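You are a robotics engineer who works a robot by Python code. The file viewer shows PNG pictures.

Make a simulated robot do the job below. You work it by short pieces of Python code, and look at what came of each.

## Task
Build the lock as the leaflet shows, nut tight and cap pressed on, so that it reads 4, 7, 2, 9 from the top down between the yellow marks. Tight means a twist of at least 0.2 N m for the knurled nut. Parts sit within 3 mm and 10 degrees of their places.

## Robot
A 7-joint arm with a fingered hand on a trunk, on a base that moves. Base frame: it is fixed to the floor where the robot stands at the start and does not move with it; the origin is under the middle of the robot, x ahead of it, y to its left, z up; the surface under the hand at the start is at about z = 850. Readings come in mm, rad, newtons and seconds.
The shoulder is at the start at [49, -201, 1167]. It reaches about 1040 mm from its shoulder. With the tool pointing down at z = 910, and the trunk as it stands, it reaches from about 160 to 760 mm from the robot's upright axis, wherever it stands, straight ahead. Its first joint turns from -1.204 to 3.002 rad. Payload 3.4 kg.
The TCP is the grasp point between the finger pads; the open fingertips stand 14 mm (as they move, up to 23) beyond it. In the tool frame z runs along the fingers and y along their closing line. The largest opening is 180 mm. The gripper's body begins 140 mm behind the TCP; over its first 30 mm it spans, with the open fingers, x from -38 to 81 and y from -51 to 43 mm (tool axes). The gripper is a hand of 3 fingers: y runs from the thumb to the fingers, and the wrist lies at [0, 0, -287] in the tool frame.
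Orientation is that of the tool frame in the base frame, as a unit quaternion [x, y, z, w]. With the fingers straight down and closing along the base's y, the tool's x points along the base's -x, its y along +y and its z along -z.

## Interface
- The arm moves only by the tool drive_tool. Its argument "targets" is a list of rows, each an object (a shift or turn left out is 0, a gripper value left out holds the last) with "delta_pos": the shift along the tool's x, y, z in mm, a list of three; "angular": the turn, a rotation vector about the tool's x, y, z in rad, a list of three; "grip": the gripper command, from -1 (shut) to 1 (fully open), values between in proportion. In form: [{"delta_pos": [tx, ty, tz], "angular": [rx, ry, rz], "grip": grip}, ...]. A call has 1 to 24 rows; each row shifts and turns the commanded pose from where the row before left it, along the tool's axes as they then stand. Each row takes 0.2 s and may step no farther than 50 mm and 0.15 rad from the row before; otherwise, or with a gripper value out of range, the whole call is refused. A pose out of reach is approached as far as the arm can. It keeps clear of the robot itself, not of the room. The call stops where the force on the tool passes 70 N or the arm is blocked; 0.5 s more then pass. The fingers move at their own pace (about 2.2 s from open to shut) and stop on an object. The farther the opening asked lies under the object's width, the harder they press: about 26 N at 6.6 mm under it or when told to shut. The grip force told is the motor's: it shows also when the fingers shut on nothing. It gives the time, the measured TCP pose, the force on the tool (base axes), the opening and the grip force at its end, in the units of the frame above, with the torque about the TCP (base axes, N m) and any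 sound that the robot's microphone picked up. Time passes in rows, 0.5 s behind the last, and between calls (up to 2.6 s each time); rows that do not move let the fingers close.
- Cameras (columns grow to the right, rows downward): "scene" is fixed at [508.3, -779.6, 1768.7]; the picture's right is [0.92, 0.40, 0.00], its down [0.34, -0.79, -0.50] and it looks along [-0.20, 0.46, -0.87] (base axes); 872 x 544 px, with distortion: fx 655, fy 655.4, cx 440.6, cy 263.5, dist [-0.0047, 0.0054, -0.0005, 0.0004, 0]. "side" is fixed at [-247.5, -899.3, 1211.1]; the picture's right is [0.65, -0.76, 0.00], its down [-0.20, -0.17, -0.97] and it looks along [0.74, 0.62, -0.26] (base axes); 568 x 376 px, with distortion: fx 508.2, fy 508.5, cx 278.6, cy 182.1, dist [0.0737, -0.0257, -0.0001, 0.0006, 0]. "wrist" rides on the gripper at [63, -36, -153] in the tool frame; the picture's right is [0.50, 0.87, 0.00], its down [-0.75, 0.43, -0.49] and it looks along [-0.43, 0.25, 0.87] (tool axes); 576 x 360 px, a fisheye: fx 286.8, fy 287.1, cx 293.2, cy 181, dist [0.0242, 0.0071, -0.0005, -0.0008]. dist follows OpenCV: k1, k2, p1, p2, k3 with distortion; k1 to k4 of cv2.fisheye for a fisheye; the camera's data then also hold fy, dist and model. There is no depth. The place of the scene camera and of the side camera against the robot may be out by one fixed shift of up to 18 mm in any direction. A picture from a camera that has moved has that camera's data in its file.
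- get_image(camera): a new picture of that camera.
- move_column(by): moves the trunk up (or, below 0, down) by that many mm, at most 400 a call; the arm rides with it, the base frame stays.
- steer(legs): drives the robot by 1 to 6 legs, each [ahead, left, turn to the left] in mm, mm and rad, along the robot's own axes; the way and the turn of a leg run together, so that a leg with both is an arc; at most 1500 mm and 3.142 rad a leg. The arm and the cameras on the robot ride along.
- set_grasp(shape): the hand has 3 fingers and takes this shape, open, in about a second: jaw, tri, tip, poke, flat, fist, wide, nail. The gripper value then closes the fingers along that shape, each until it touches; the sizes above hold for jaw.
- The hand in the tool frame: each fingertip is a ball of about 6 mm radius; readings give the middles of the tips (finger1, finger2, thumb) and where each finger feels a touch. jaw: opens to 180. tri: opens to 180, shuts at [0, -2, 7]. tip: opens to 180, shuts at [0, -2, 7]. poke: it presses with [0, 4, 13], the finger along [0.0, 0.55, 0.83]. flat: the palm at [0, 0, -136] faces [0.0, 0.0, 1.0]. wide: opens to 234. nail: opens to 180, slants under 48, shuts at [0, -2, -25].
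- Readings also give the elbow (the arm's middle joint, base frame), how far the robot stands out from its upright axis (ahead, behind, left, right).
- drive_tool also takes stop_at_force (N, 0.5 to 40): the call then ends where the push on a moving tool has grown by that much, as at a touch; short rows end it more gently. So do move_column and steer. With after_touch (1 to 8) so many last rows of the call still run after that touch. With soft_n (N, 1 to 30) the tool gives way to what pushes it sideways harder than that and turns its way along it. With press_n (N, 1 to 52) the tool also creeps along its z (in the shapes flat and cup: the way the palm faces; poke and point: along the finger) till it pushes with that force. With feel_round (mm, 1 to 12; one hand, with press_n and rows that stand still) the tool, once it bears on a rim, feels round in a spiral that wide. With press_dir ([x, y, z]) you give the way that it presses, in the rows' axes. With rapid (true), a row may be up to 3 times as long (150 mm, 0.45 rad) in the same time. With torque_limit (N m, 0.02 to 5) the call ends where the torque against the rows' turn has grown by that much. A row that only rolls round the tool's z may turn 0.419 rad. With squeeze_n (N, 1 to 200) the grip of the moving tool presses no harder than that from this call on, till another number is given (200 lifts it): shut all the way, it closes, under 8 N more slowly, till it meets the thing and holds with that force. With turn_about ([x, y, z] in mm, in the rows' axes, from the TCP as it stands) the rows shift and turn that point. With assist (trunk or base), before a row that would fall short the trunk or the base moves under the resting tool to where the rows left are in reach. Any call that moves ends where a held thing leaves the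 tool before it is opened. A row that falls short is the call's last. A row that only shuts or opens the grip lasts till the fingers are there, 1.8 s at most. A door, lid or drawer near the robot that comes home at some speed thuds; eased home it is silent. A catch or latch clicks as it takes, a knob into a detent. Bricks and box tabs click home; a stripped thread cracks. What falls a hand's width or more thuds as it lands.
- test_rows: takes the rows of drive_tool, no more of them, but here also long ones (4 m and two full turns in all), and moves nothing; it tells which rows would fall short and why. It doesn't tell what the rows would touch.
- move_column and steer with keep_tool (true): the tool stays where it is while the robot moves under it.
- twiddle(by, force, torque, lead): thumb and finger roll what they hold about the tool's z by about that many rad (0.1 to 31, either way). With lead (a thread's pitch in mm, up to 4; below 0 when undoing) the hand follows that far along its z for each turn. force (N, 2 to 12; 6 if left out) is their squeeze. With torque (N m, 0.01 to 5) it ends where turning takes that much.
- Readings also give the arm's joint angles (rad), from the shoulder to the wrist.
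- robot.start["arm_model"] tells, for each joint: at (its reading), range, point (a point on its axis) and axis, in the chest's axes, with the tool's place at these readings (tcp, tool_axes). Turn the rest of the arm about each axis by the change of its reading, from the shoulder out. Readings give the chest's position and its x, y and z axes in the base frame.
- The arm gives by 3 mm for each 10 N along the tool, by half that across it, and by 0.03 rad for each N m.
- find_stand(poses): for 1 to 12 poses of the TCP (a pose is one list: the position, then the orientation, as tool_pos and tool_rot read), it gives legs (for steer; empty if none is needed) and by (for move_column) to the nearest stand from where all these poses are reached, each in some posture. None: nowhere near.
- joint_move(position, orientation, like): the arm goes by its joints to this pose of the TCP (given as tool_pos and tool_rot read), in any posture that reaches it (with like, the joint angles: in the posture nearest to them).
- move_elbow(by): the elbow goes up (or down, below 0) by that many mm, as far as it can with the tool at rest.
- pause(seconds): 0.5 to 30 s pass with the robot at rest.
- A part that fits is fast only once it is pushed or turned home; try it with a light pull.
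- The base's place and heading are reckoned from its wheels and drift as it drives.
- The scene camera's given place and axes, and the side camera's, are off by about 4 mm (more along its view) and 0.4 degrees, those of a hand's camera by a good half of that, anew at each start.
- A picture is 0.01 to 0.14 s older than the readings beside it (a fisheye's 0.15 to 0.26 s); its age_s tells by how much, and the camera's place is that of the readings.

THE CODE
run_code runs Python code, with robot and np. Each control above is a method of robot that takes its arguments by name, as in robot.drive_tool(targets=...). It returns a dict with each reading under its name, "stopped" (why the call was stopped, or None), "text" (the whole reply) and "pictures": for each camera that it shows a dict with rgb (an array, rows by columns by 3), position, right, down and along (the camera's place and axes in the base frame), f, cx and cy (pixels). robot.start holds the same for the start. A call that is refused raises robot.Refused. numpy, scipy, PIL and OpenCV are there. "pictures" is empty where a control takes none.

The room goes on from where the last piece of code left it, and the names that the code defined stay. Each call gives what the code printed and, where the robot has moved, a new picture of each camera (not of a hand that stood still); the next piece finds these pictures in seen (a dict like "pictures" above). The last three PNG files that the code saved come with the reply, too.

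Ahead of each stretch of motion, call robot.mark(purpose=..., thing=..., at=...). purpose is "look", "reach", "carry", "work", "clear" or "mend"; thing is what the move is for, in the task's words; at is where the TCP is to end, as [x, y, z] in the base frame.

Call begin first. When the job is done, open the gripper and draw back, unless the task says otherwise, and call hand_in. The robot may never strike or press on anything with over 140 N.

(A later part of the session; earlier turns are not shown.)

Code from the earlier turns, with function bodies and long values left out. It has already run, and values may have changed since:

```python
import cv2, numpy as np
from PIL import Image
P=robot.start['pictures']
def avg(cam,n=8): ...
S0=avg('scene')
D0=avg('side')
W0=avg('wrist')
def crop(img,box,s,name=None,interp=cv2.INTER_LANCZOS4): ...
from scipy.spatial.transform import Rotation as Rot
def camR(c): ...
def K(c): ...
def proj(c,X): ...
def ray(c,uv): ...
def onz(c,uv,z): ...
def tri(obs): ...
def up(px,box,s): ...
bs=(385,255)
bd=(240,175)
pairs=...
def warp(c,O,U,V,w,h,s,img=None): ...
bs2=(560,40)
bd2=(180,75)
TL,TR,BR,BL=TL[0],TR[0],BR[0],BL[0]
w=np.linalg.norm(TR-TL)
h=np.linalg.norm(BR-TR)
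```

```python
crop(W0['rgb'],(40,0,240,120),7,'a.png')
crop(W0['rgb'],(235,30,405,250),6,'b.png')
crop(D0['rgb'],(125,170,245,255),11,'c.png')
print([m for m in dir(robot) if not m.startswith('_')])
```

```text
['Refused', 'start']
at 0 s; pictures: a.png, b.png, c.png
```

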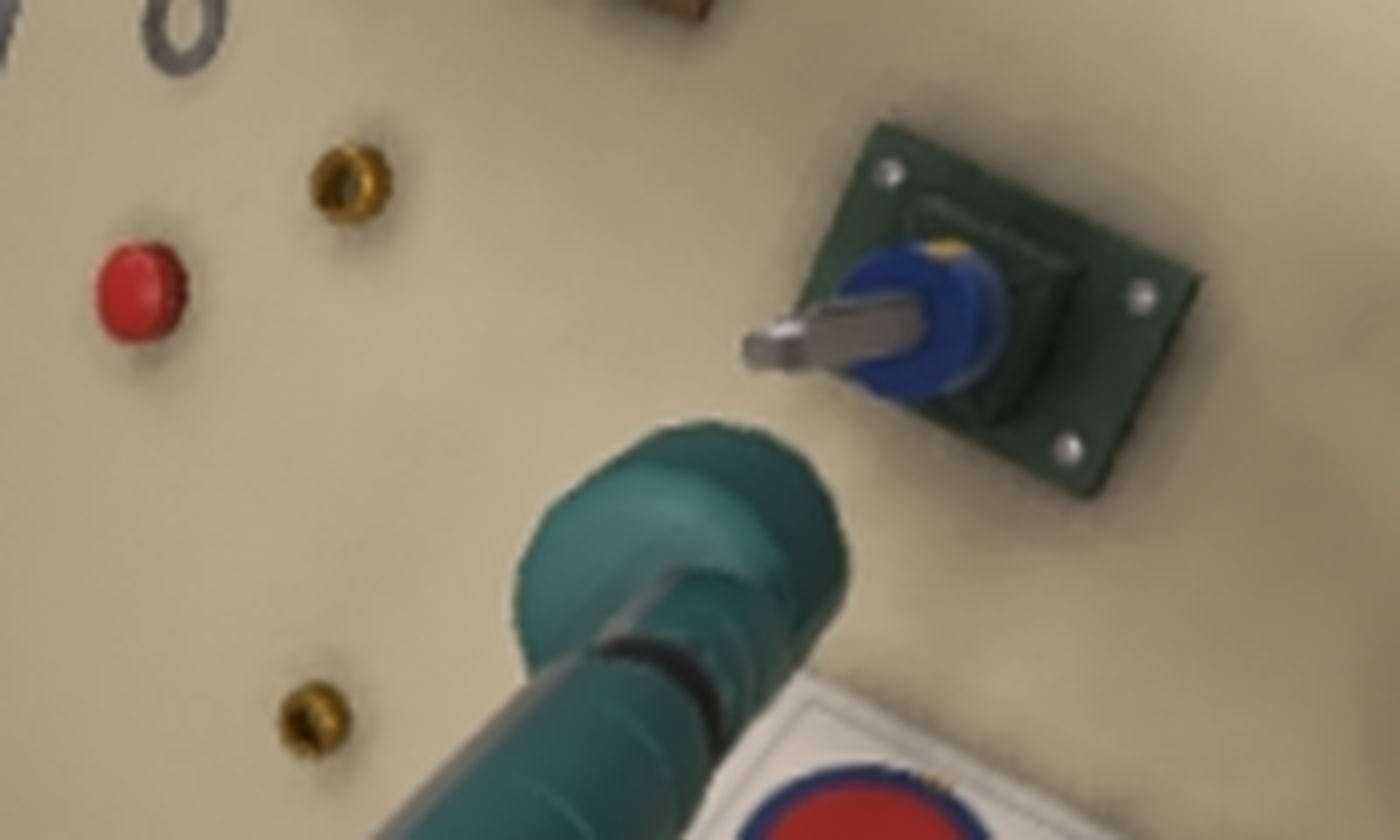

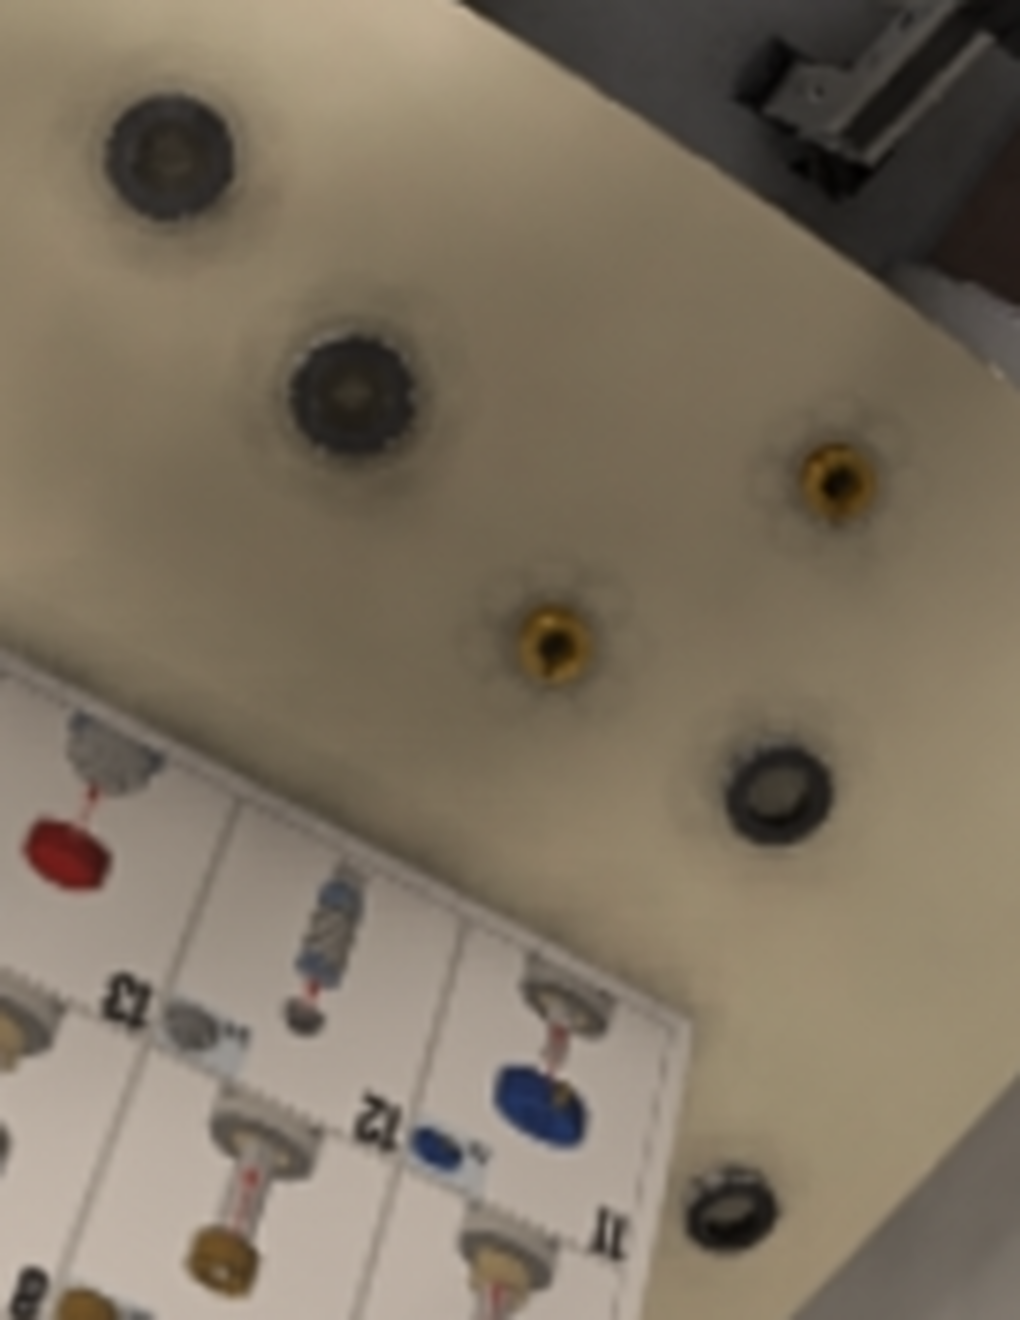

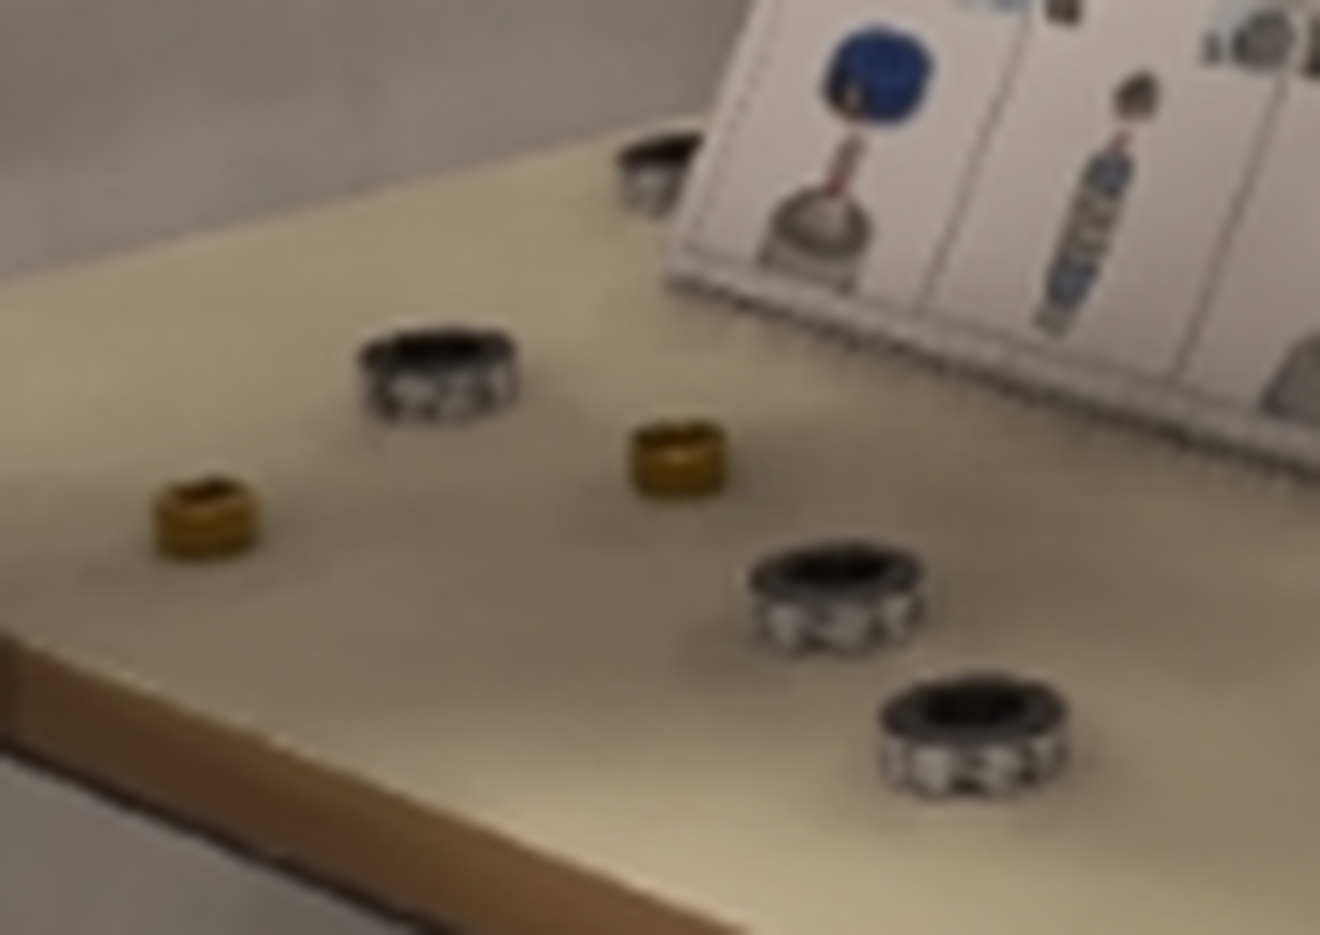

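```python
from scipy.optimize import least_squares
bw=(40,0);bw2=(235,30);bs3=(485,115);bd3=(125,170)
S=lambda p:up(p,bs,5);S3=lambda p:up(p,bs3,8);D=lambda p:up(p,bd,7);D3=lambda p:up(p,bd3,11);Wa=lambda p:up(p,bw,7);Wb=lambda p:up(p,bw2,6)
obs={
'washer':dict(s=S((335,1060)),d=D((1217,796))),
'nut':dict(s=S((207,835)),d=D((935,764))),
'collar':dict(s=S((138,598)),d=D((579,808))),
'cap':dict(s=S((603,1116)),d=D((1299,653)),w=Wa((141,293))),
'sA':dict(s=S((513,830)),d=D((956,648)),w=Wa((351,183))),
'sB':dict(s=S((1033,926)),d=D((1114,449)),w=Wa((315,720))),
'sC':dict(s=S3((760,465)),d=D3((680,460)),w=Wb((554,645))),
'sD':dict(s=S3((463,206)),d=D3((206,519)),w=Wb((839,482))),
'd1':dict(s=S3((219,924)),d=D3((975,735)),w=Wb((169,156))),
'd2':dict(s=S3((485,709)),d=D3((837,598)),w=Wb((353,394))),
'd3':dict(s=S3((896,194)),d=D3((440,372)),w=Wb((778,790))),
'tip':dict(s=S((654,78)),d=D((282,84)),w=Wa((760,349))),
'scr1':dict(s=S((514,318)),d=D((326,555)),w=Wa((889,173))),
'scr2':dict(s=S((636,369)),d=D((424,509))),
'scr3':dict(s=S((717,183)),w=Wa((1068,448))),
'scr4':dict(s=S((598,137)),d=D((126,485)),w=Wa((1141,297))),
'post':dict(s=S((300,534)),d=D((553,662))),
'TL':dict(s=up((944,73),bs2,4),d=up((272,70),bd2,6),w=up((1103,1112),(40,80),4)),
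'TR':dict(s=up((699,1026),bs2,4),d=up((1103,130),bd2,6),w=up((46,670),(40,80),4)),
'BR':dict(s=S((922,408)),d=D((545,415)),w=Wa((806,671))),
'BL':dict(s=up((336,412),bs2,4),d=D3((668,275)),w=Wb((692,1020))),
}
def adj(c,p):
    q=dict(c); R=Rot.from_rotvec(p[3:6]).as_matrix()
    q['position']=c['position']+p[:3]
    for k in('right','down','along'): q[k]=R@c[k]
    return q
C0=dict(s=S0,d=D0,w=W0);names=list(obs)
X0=np.array([tri([(C0[k],v) for k,v in obs[n].items()])[0] for n in names])
def res(x):
    cs={k:adj(C0[k],x[6*i:6*i+6]) for i,k in enumerate('sdw')}
    X=x[18:].reshape(-1,3);r=[]
    for n,P_ in zip(names,X):
        for k,v in obs[n].items(): r+=list((proj(cs[k],P_)[0]-v)/0.4)
    r+=list(x[0:3]/9)+list(x[3:6]/.006)+list(x[6:9]/9)+list(x[9:12]/.006)+list(x[12:15]/2)+list(x[15:18]/.003)
    return np.array(r)
sol=least_squares(res,np.r_[np.zeros(18),X0.ravel()])
print(sol.cost,sol.x[:18].reshape(3,6)*[1,1,1,57,57,57])
PT=dict(zip(names,sol.x[18:].reshape(-1,3)))
for n in names: print(n,PT[n])
Sc=adj(S0,sol.x[:6]);Dc=adj(D0,sol.x[6:12]);Wc=adj(W0,sol.x[12:18])
print('d4',onz(Wc,Wb((731,1208)),PT['d3'][2]))
Image.fromarray(warp(Sc,(680,-270,PT['sA'][2]+5),(0,-1,0),(-1,0,0),380,400,3.5)).save('a.png')
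```

```text
17.250641101475196 [[-7.4  -1.9   7.16 -0.03 -0.36  0.07]
 [-1.91  4.76  6.63  0.27  0.05  0.14]
 [ 0.46 -0.14 -0.68 -0.01  0.08  0.  ]]
washer [ 436.78 -582.93  853.51]
nut [ 380.89 -543.96  869.6 ]
collar [ 332.02 -484.85  858.73]
cap [ 509.79 -568.37  858.13]
sA [ 458.31 -505.21  858.68]
sB [ 602.03 -472.11  858.45]
sC [445.91 -28.77 859.45]
sD [361.9   14.56 859.52]
d1 [ 378.66 -190.19  859.72]
d2 [ 411.67 -115.55  859.17]
d3 [450.51  56.32 860.27]
tip [ 421.94 -323.48  973.33]
scr1 [ 400.77 -357.18  861.09]
scr2 [ 440.78 -357.47  860.5 ]
scr3 [ 442.05 -288.33  862.36]
scr4 [ 402.04 -287.38  861.44]
post [ 369.27 -451.06  869.79]
TL [ 681.1    78.91 1117.88]
TR [ 674.82 -337.62 1116.23]
BR [ 525.36 -332.95  855.96]
BL [531.92  81.75 859.77]
d4 [589.26 141.46 860.27]
at 0 s; pictures: a.png
```

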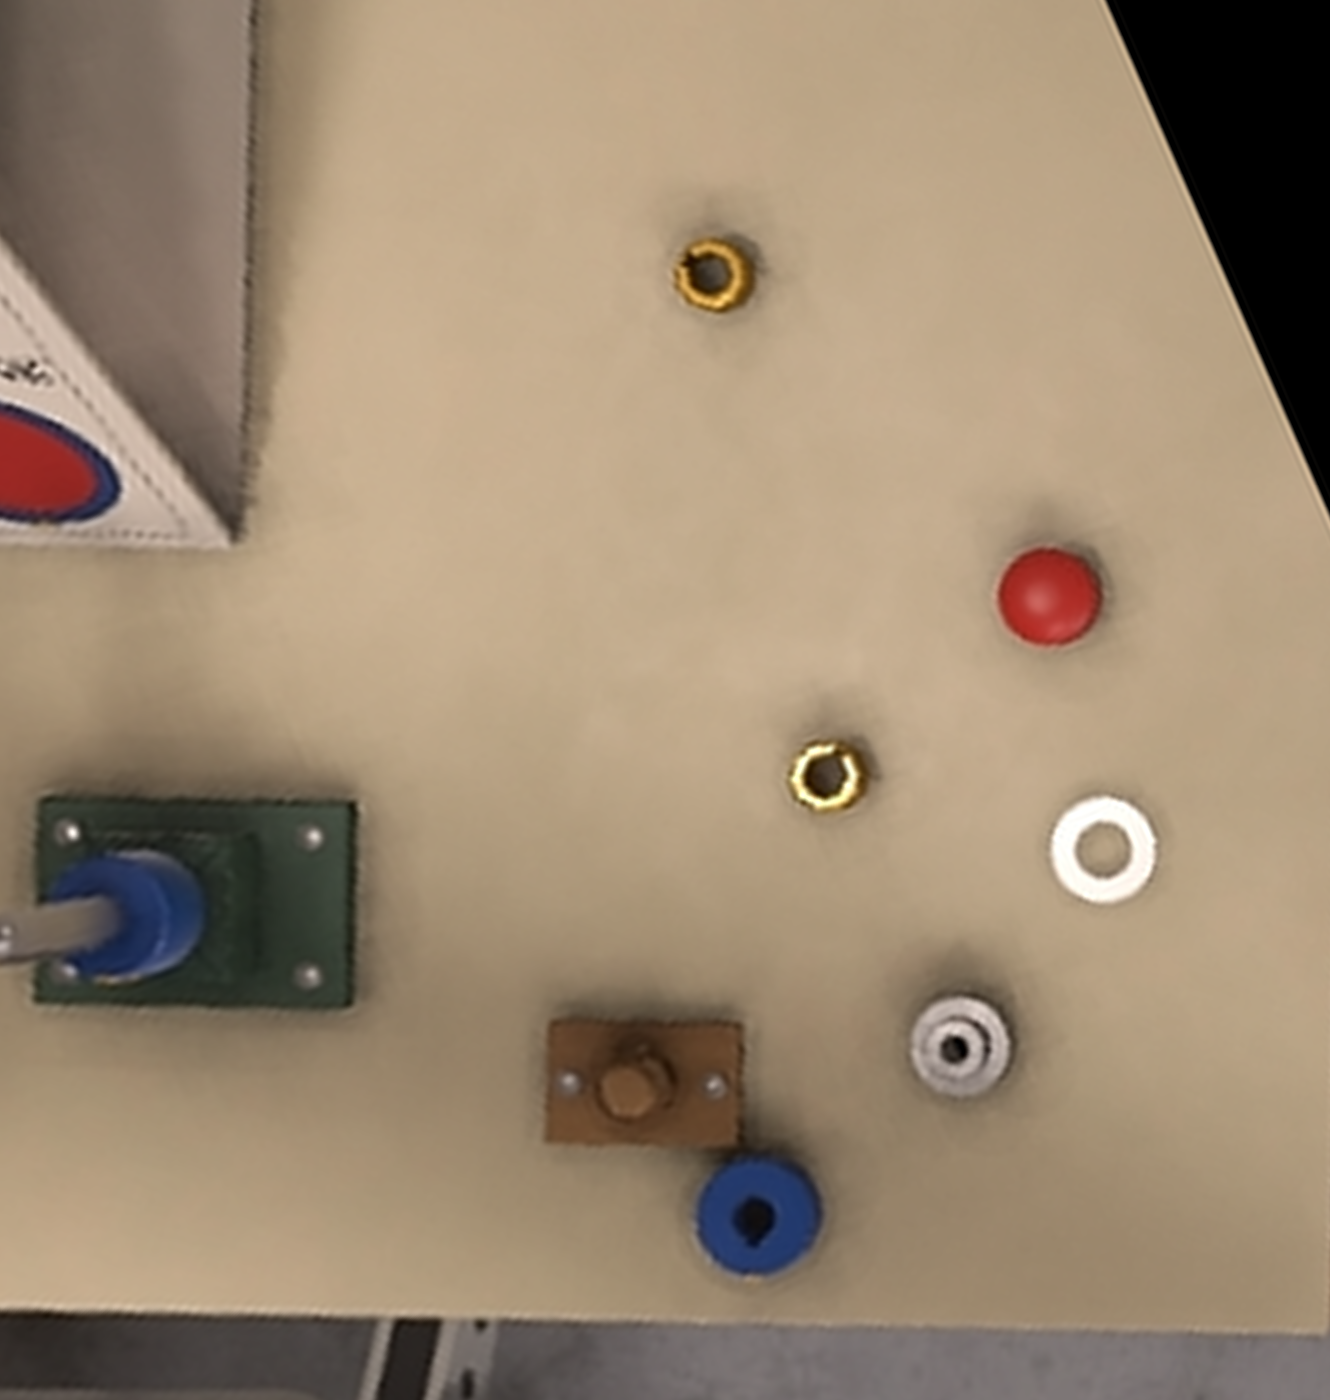

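```python
R0=np.diag([-1.,1,-1])
def Rz(a): return Rot.from_euler('z',a,degrees=True).as_matrix()
def Ryaw(psi): return Rz(psi)@R0
ST=dict(robot.start); LOG=[]
def cur(): return np.array(ST['tool_pos'],float),Rot.from_quat(ST['tool_rot']).as_matrix()
def yaw_of(R): 
    M=R@R0.T; return np.degrees(np.arctan2(M[1,0]-M[0,1],M[0,0]+M[1,1]))
def tilt_of(R): return np.degrees(R[:2,2])
def g_of(op): return float(np.clip(op/90-1,-1,1))
def rows_from(poses,p=None,R=None,grips=None):
    if p is None: p,R=cur()
    out=[]
    for i,(q,Q) in enumerate(poses):
        r=dict(delta_pos=[float(v) for v in R.T@(q-p)],angular=[float(v) for v in Rot.from_matrix(R.T@Q).as_rotvec()])
        if grips is not None and grips[i] is not None: r['grip']=float(grips[i])
        out.append(r);p,R=q,Q
    return out
def show(r):
    R=Rot.from_quat(r['tool_rot']).as_matrix()
    print('t',r['time'],'pos',r['tool_pos'],'yaw %.1f'%yaw_of(R),'tilt',tilt_of(R),'F',r['wrist_force'],'T',r['torque'],'op',r['opening'],'gf',r['grasp_force'],'stop',r['stopped'])
    print('   tips',r['fingertips'],'q',r['joint angles'])
    known=('time','tool_pos','tool_rot','wrist_force','torque','opening','grasp_force','shape','fingertips','joint angles','elbow','trunk travel','robot x','stands out','chest')
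    for l in r['text'].split('\n'):
        if l.strip() and not l.startswith(known): print('   |',l)
def upd(r,quiet=False):
    global ST
    ST=r; LOG.append({k:v for k,v in r.items() if k!='pictures'})
    if not quiet: show(r)
    return r
def drive(rows,quiet=False,**kw): return upd(robot.drive_tool(targets=rows,**kw),quiet)
def test(poses):
    r=robot.test_rows(targets=rows_from(poses)); return r['text']
zz=lambda p,z:np.array([p[0],p[1],z],float)
for psi in (0,-20,-40,-60,-90):
    print(psi,test([(zz(PT['tip'],1030),Ryaw(psi/2)),(zz(PT['washer'],900),Ryaw(psi)),(zz(PT['washer'],860),Ryaw(psi)),(zz(PT['tip'],1000),Ryaw(psi)),(zz(PT['tip'],910),Ryaw(psi))]))
print(test([(zz(PT['tip'],1030),Ryaw(0)),(zz(PT['tip'],910),Ryaw(0)),(zz(PT['tip'],910),Ryaw(90)),(zz(PT['tip'],910),Ryaw(180)),(zz(PT['tip'],910),Ryaw(240)),(zz(PT['tip'],910),Ryaw(270)),(zz(PT['tip'],910),Ryaw(300))]))
```

```text
0 every row is in reach
fingertips at the last pose, as now bent (base frame): [[337.0, -275.0, 904.0], [503.0, -275.0, 904.0], [421.0, -419.0, 904.0]]
-20 every row is in reach
fingertips at the last pose, as now bent (base frame): [[359.0, -249.0, 904.0], [515.0, -306.0, 904.0], [388.0, -413.0, 904.0]]
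-40 every row is in reach
fingertips at the last pose, as now bent (base frame): [[388.0, -233.0, 904.0], [515.0, -339.0, 904.0], [359.0, -396.0, 904.0]]
-60 would fall short: row 4, 5 (row 4: joint 7 at its end (1 is at the shoulder); short by 103.0 mm and 0.0 rad; another posture of the arm reaches the last pose; with assist the robot looks for a place from which the rows are in reach)
fingertips at the last pose, as now bent (base frame): [[420.0, -227.0, 904.0], [504.0, -371.0, 904.0], [337.0, -371.0, 904.0]]
-90 would fall short: row 2, 4, 5 (row 2: joint 3, 7 at its end (1 is at the shoulder); short by 182.0 mm and 0.489 rad; another posture of the arm reaches the last pose; with assist the robot looks for a place from which the rows are in reach)
fingertips at the last pose, as now bent (base frame): [[468.0, -240.0, 904.0], [469.0, -406.0, 904.0], [324.0, -323.0, 904.0]]
every row is in reach
fingertips at the last pose, as now bent (base frame): [[420.0, -227.0, 904.0], [504.0, -371.0, 904.0], [337.0, -371.0, 904.0]]
at 0 s; pictures: scene, wrist, side
```

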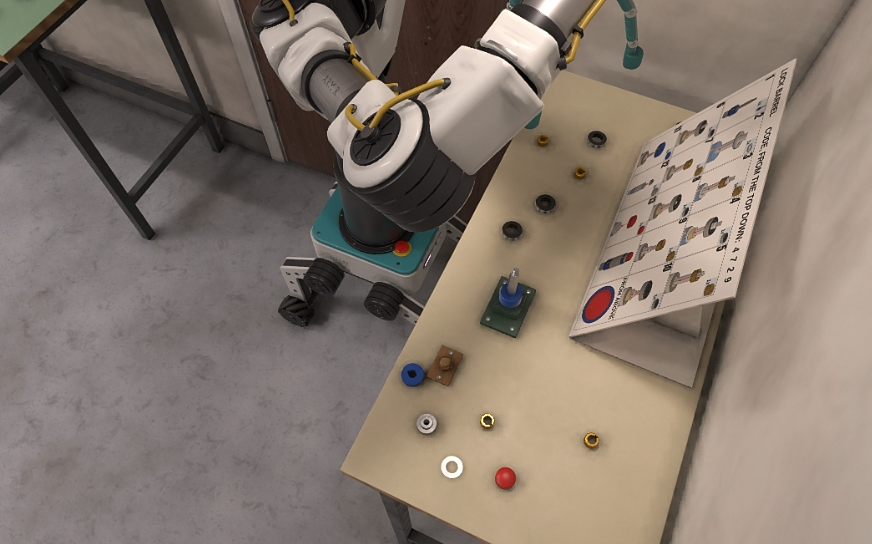

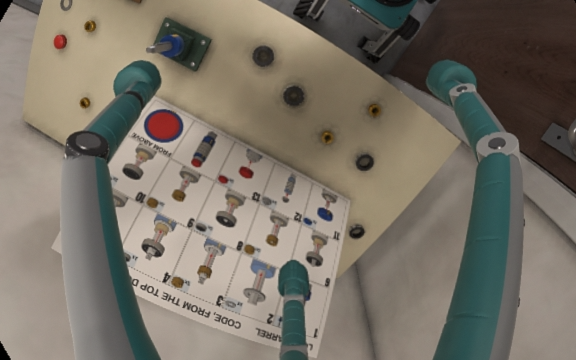

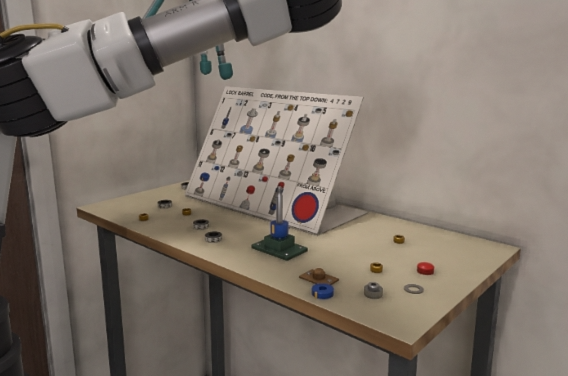

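```python
from scipy.interpolate import PchipInterpolator
YAW=[0.0]
def unwrap(a,ref): return ref+((a-ref+180)%360-180)
def cyaw():
    YAW[0]=unwrap(yaw_of(cur()[1]),YAW[0]); return YAW[0]
def plan(wps,vmax=42.,wmax=7.8,ease=True,nmin=2):
    """wps: list of (pos, yaw[, (tiltx,tilty) base rotvec deg]); smooth path through them"""
    p,R=cur();y0=cyaw()
    t0=np.degrees(Rot.from_matrix(R@Ryaw(y0).T).as_rotvec()[:2])
    A=np.array([np.r_[p,y0,t0]]+[np.r_[w[0],w[1],(w[2] if len(w)>2 else (0,0))] for w in wps],float)
    def cost(d): return np.maximum(np.linalg.norm(d[:,:3],axis=1)/vmax,np.linalg.norm(d[:,3:],axis=1)/wmax)
    s=np.r_[0,np.cumsum(np.maximum(cost(np.diff(A,axis=0)),1e-3))]
    f=PchipInterpolator(s,A) if len(A)>2 else (lambda u:A[0]+np.outer(np.atleast_1d(u)/s[-1],A[1]-A[0]))
    u=np.linspace(0,s[-1],600);B=f(u);c=np.r_[0,np.cumsum(cost(np.diff(B,axis=0)))]
    n=max(nmin,int(np.ceil(c[-1])))
    while True:
        w=np.ones(n)
        if ease:
            for i in range(n): w[i]=min(1,(i+1)*.45,(n-i)*.36)
        if c[-1]/w.sum()<=1.0: break
        n+=1
    cc=np.cumsum(w)/w.sum()*c[-1]
    Q=f(np.interp(cc,c,u))
    return [(q[:3],Rot.from_rotvec(np.radians([q[4],q[5],0])).as_matrix()@Ryaw(q[3])) for q in Q],Q[:,3]
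def go(wps,op=None,opat=0,vmax=42.,wmax=7.8,ease=True,nmin=2,hold=0,quiet=False,check=True,**kw):
    poses,ys=plan(wps,vmax,wmax,ease,nmin)
    poses=poses+[poses[-1]]*hold; ys=np.r_[ys,[ys[-1]]*hold]
    grips=[(g_of(op) if (op is not None and i>=opat) else None) for i in range(len(poses))]
    rows=rows_from(poses,grips=grips)
    if check and len(rows)<=24:
        t=robot.test_rows(targets=rows)['text']
        if not t.startswith('every row'): raise RuntimeError(t)
    for i in range(0,len(rows),24):
        r=drive(rows[i:i+24],quiet=quiet,**kw)
        YAW[0]=unwrap(yaw_of(cur()[1]),ys[min(i+23,len(ys)-1)]) if not r['stopped'] else unwrap(yaw_of(cur()[1]),YAW[0])
        if r['stopped']: break
    return r
VIEWS={}
def snap(name,n=10,fixed=True):
    v=dict(w=avg('wrist',n),st={k:x for k,x in ST.items() if k!='pictures'})
    if fixed: v['s']=avg('scene',3);v['d']=avg('side',3)
    VIEWS[name]=v; return v
VIEWS['start']=dict(w=W0,s=S0,d=D0,st={k:x for k,x in robot.start.items() if k!='pictures'})
robot.mark(purpose='reach',thing='washer',at=[437,-583,860])
upd(robot.set_grasp(shape='nail'))
go([((405,-250,1070),0),((418,-370,1015),0)],op=42)
v=snap('a1');crop(v['w']['rgb'],(0,0,576,360),2.5,'a.png')
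```

```text
t 0.9 pos [386.4, -130.4, 1173.9] yaw -0.1 tilt [0.   0.11] F [-0.6, 0.1, 0.0] T [-0.01, 0.0, -0.01] op 179.9 gf 0.0 stop None
   tips [[82.6, 47.9, 7.2], [-83.1, 48.7, 7.5], [0.0, -96.2, 6.7]] q [2.086, 0.74, -1.281, 1.847, -1.077, 2.007, 2.836]
t 4.0 pos [418.5, -368.2, 1016.3] yaw 0.1 tilt [-0.11 -0.  ] F [0.1, 0.7, -1.1] T [-0.05, 0.03, -0.02] op 42.2 gf 0.0 stop None
   tips [[23.5, 14.1, -24.8], [-22.4, 14.3, -24.8], [-0.7, -27.4, -25.5]] q [2.107, 1.377, -1.696, 1.922, -1.389, 1.833, 2.135]
   | joints allow a turn about the tool's z of: [0.873, -5.061]
at 4 s; pictures: scene, wrist, side, a.png
```

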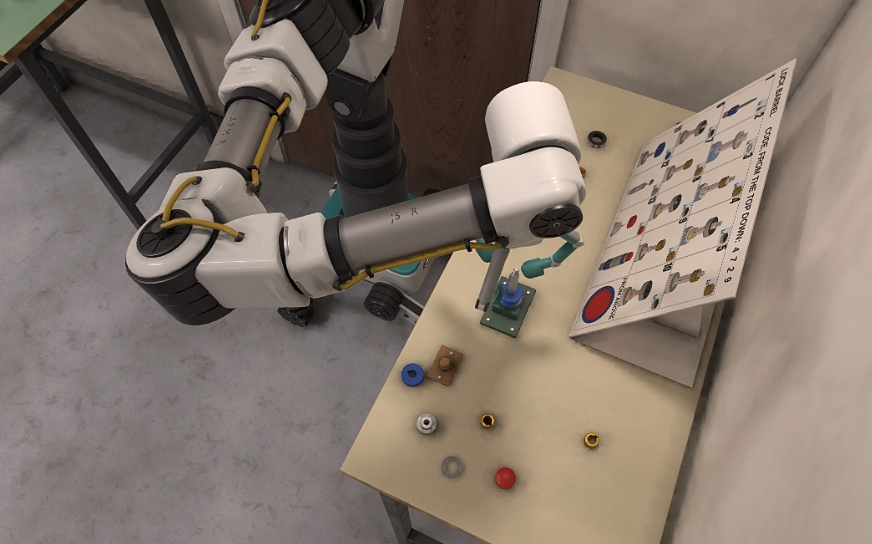

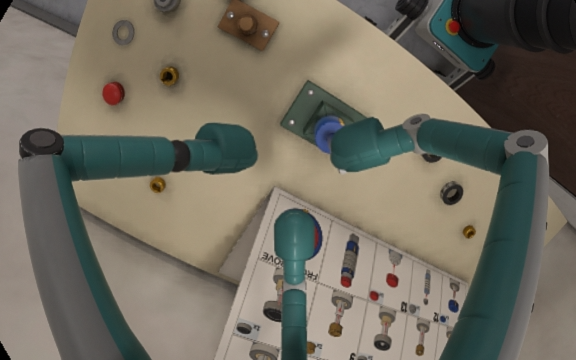

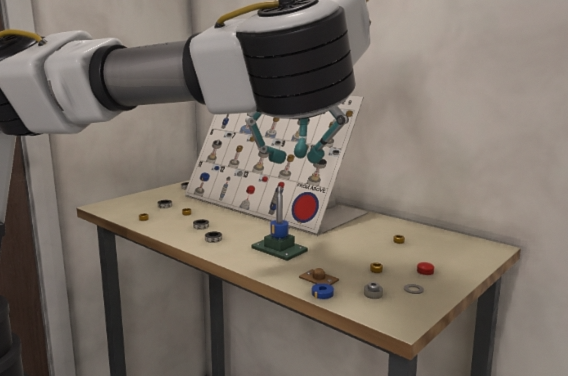

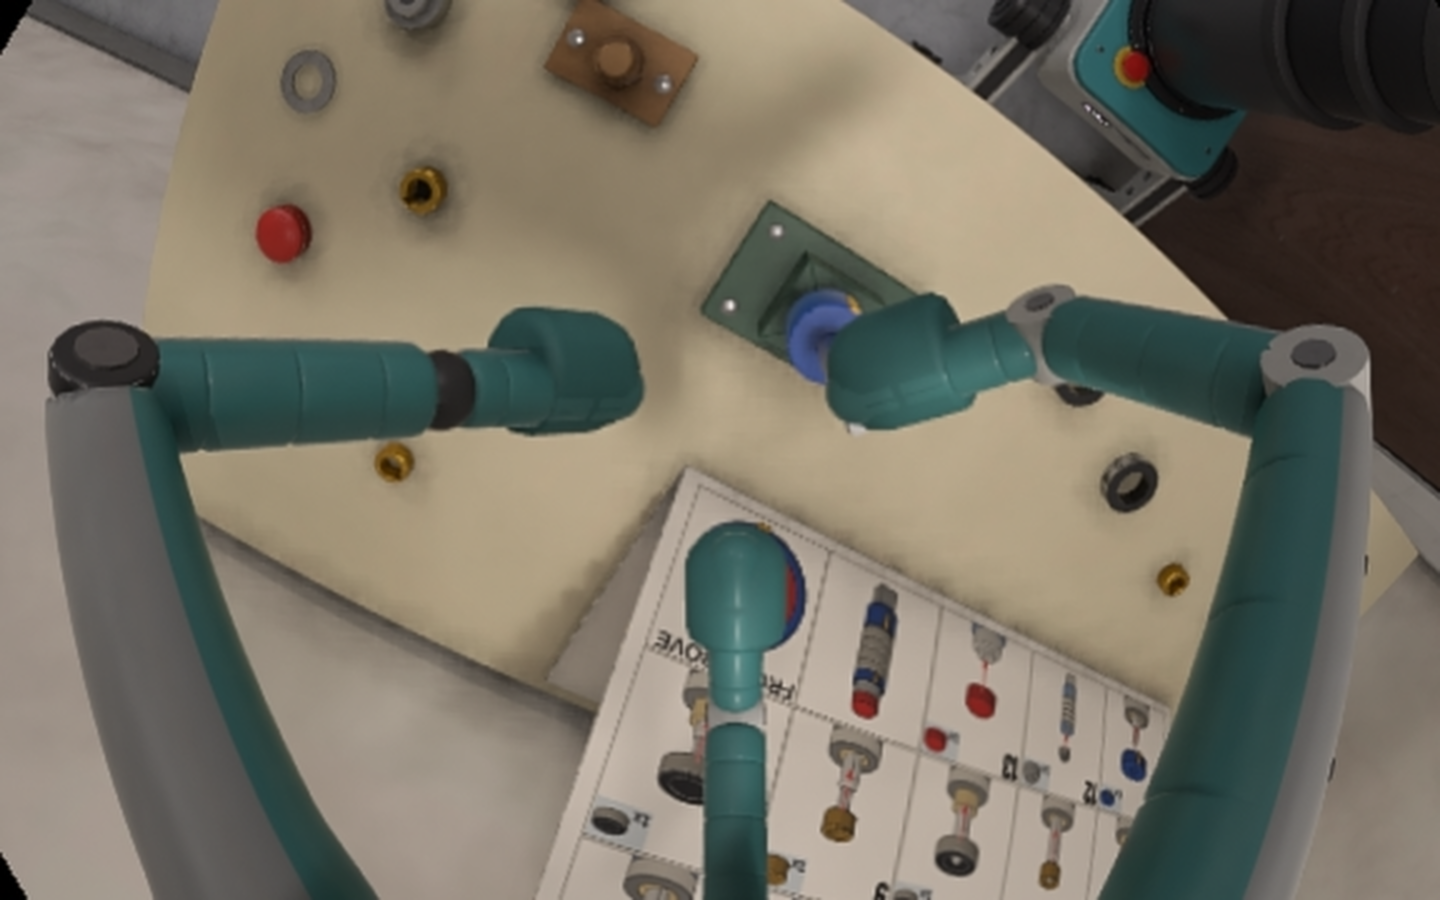

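```python
def tips_w(st):
    R=Rot.from_quat(st['tool_rot']).as_matrix();return np.array(st['tool_pos'])+np.array(st['fingertips'])@R.T
def overlay(c,box,s,curves=(),pts=(),name=None,gain=1.0):
    im=crop(np.clip(c['rgb']*gain,0,255).astype(np.uint8),box,s).copy()
    x0,y0=max(box[0],0),max(box[1],0)
    f=lambda X:((proj(c,X)-[x0,y0]+.5)*s-.5)
    for X in curves:
        cv2.polylines(im,[np.round(f(X)*16).astype(np.int32)],False,(0,255,0),1,cv2.LINE_AA,4)
    for X in pts:
        q=f(X)[0];cv2.circle(im,(int(round(q[0])),int(round(q[1]))),2,(255,0,255),-1)
    if name: Image.fromarray(im).save(name)
    return im
def circ(cn,r,n=(0,0,1),N=73):
    n=np.array(n,float);n/=np.linalg.norm(n);a=np.cross(n,[0,1,0]) if abs(n[1])<.9 else np.cross(n,[1,0,0]);a/=np.linalg.norm(a);b=np.cross(n,a)
    t=np.linspace(0,2*np.pi,N);return np.array(cn)+r*(np.outer(np.cos(t),a)+np.outer(np.sin(t),b))
def ball(c,X,r): return circ(X,r,X-c['position'])
v=VIEWS['a1'];T=tips_w(v['st'])
overlay(v['w'],(170,90,420,300),5,[ball(v['w'],t,6) for t in T],T,'a.png')
dc=adj(v['d'],sol.x[6:12]);overlay(dc,(240,100,360,200),10,[ball(dc,t,6) for t in T],T,'b.png')
p,R=cur();print(R.T@(v['w']['position']-p),camR(v['w'])@R)
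crop(v['w']['rgb'],(90,0,300,110),7,'c.png')
```

```text
[  64.67  -34.77 -152.57] [[ 0.5   0.87  0.  ]
 [-0.75  0.43 -0.49]
 [-0.43  0.24  0.87]]
at 4 s; pictures: a.png, b.png, c.png
```

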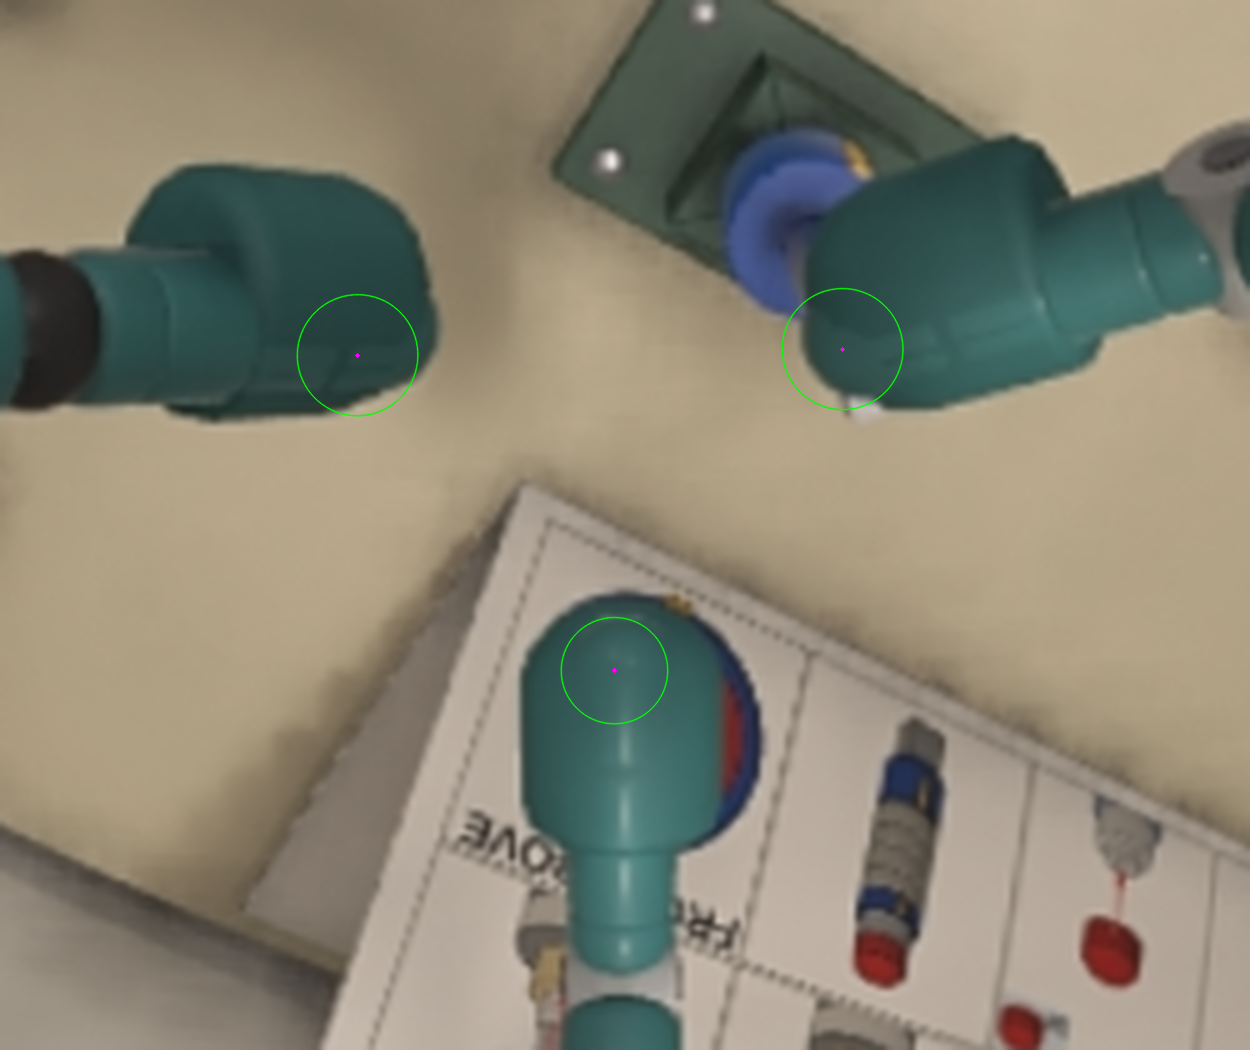

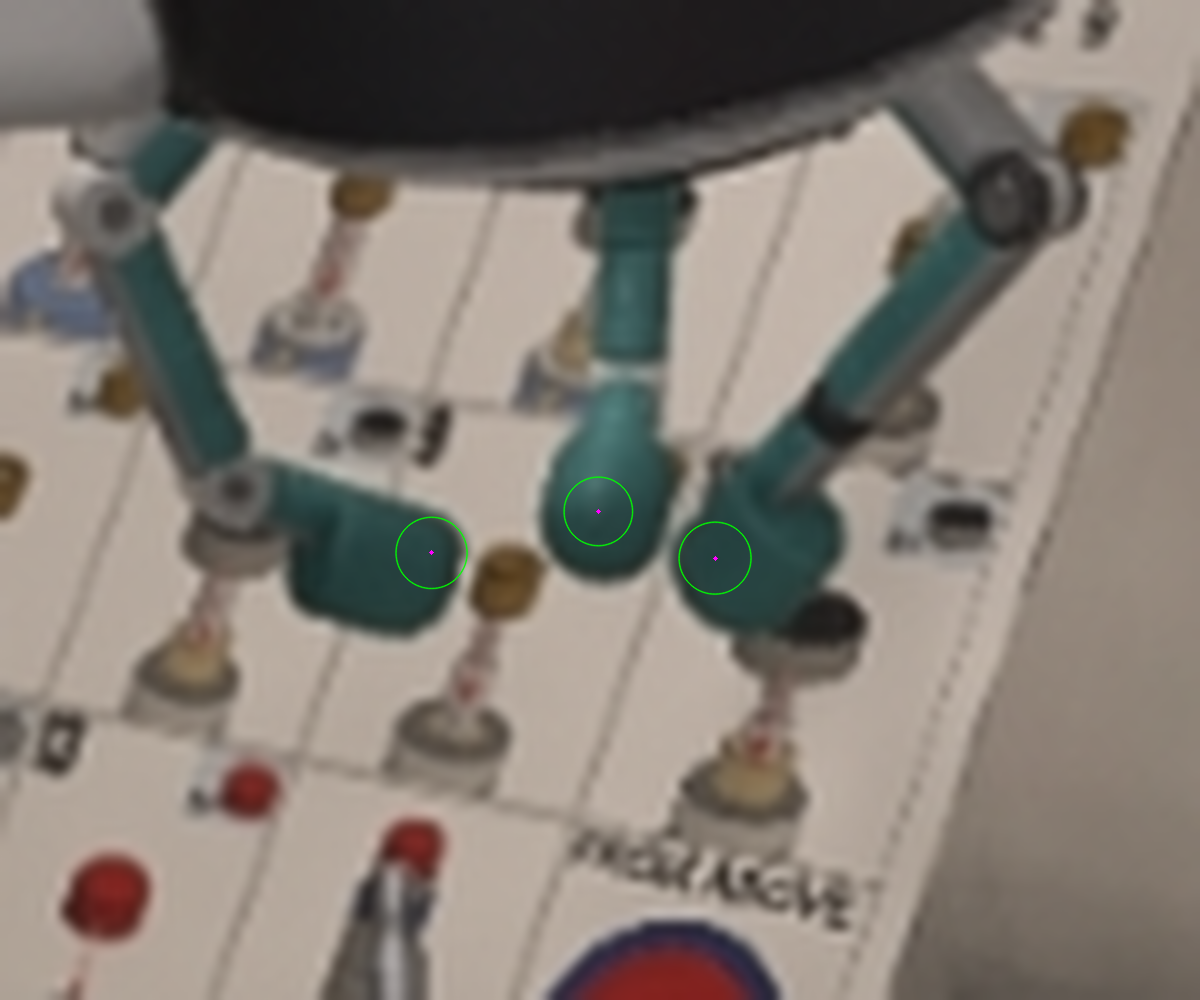

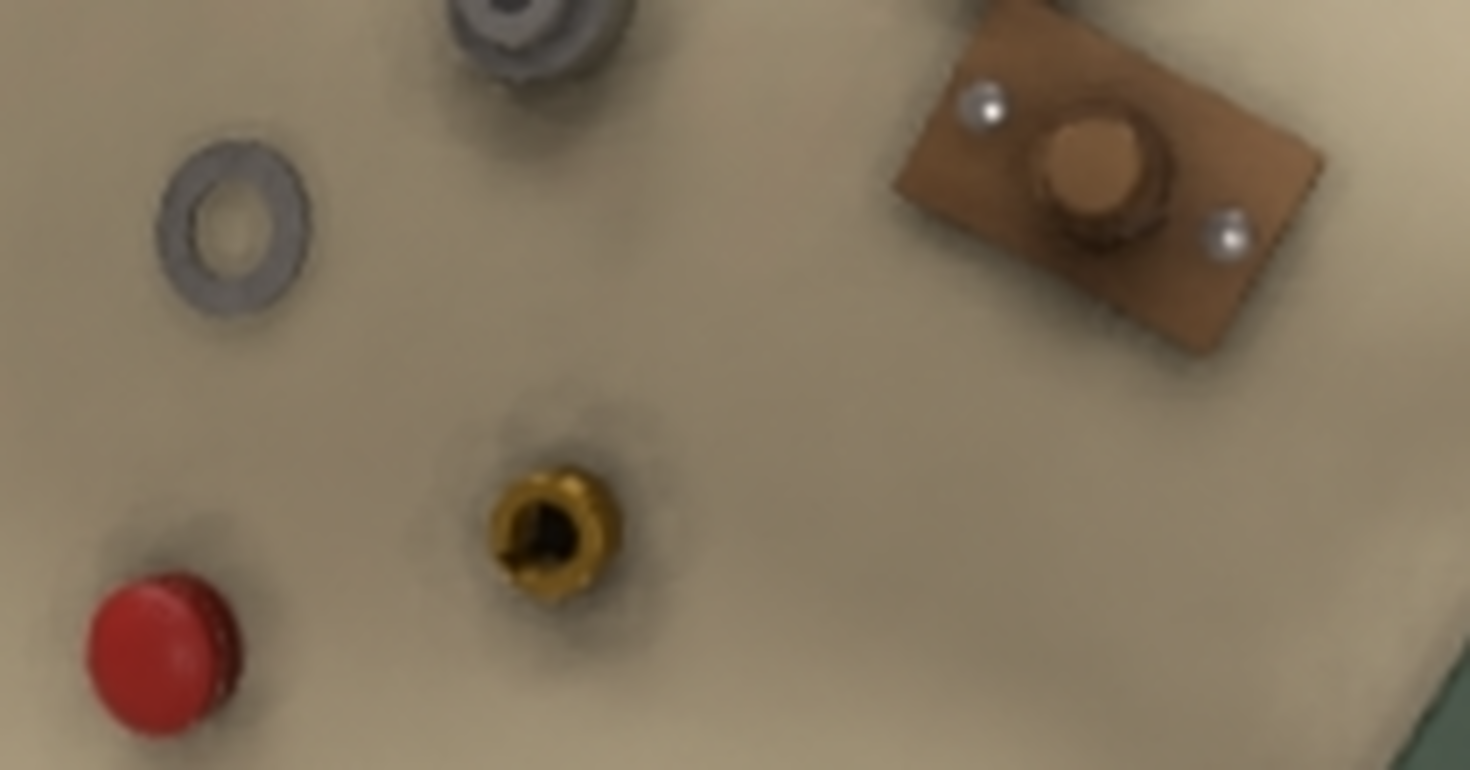

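```python
go([((432,-520,945),18),((436.8,-583,875),25)])
v=snap('a2');crop(v['w']['rgb'],(0,0,576,360),2.5,'a.png')
p,R=cur();print(R.T@(v['w']['position']-p),camR(v['w'])@R)
```

```text
t 6.2 pos [435.2, -584.2, 876.0] yaw 25.2 tilt [-0.11 -0.02] F [-0.6, 1.1, 0.1] T [0.0, -0.03, -0.01] op 42.6 gf 0.1 stop None
   tips [[23.5, 14.1, -24.8], [-22.4, 14.3, -24.8], [-0.7, -27.4, -25.5]] q [1.848, 1.581, -1.756, 1.515, -1.58, 1.569, 1.066]
   | joints allow a turn about the tool's z of: [1.92, -4.014]
[  63.37  -35.14 -152.89] [[ 0.5   0.87 -0.  ]
 [-0.75  0.43 -0.49]
 [-0.43  0.25  0.87]]
at 6 s; pictures: scene, wrist, side, a.png
```

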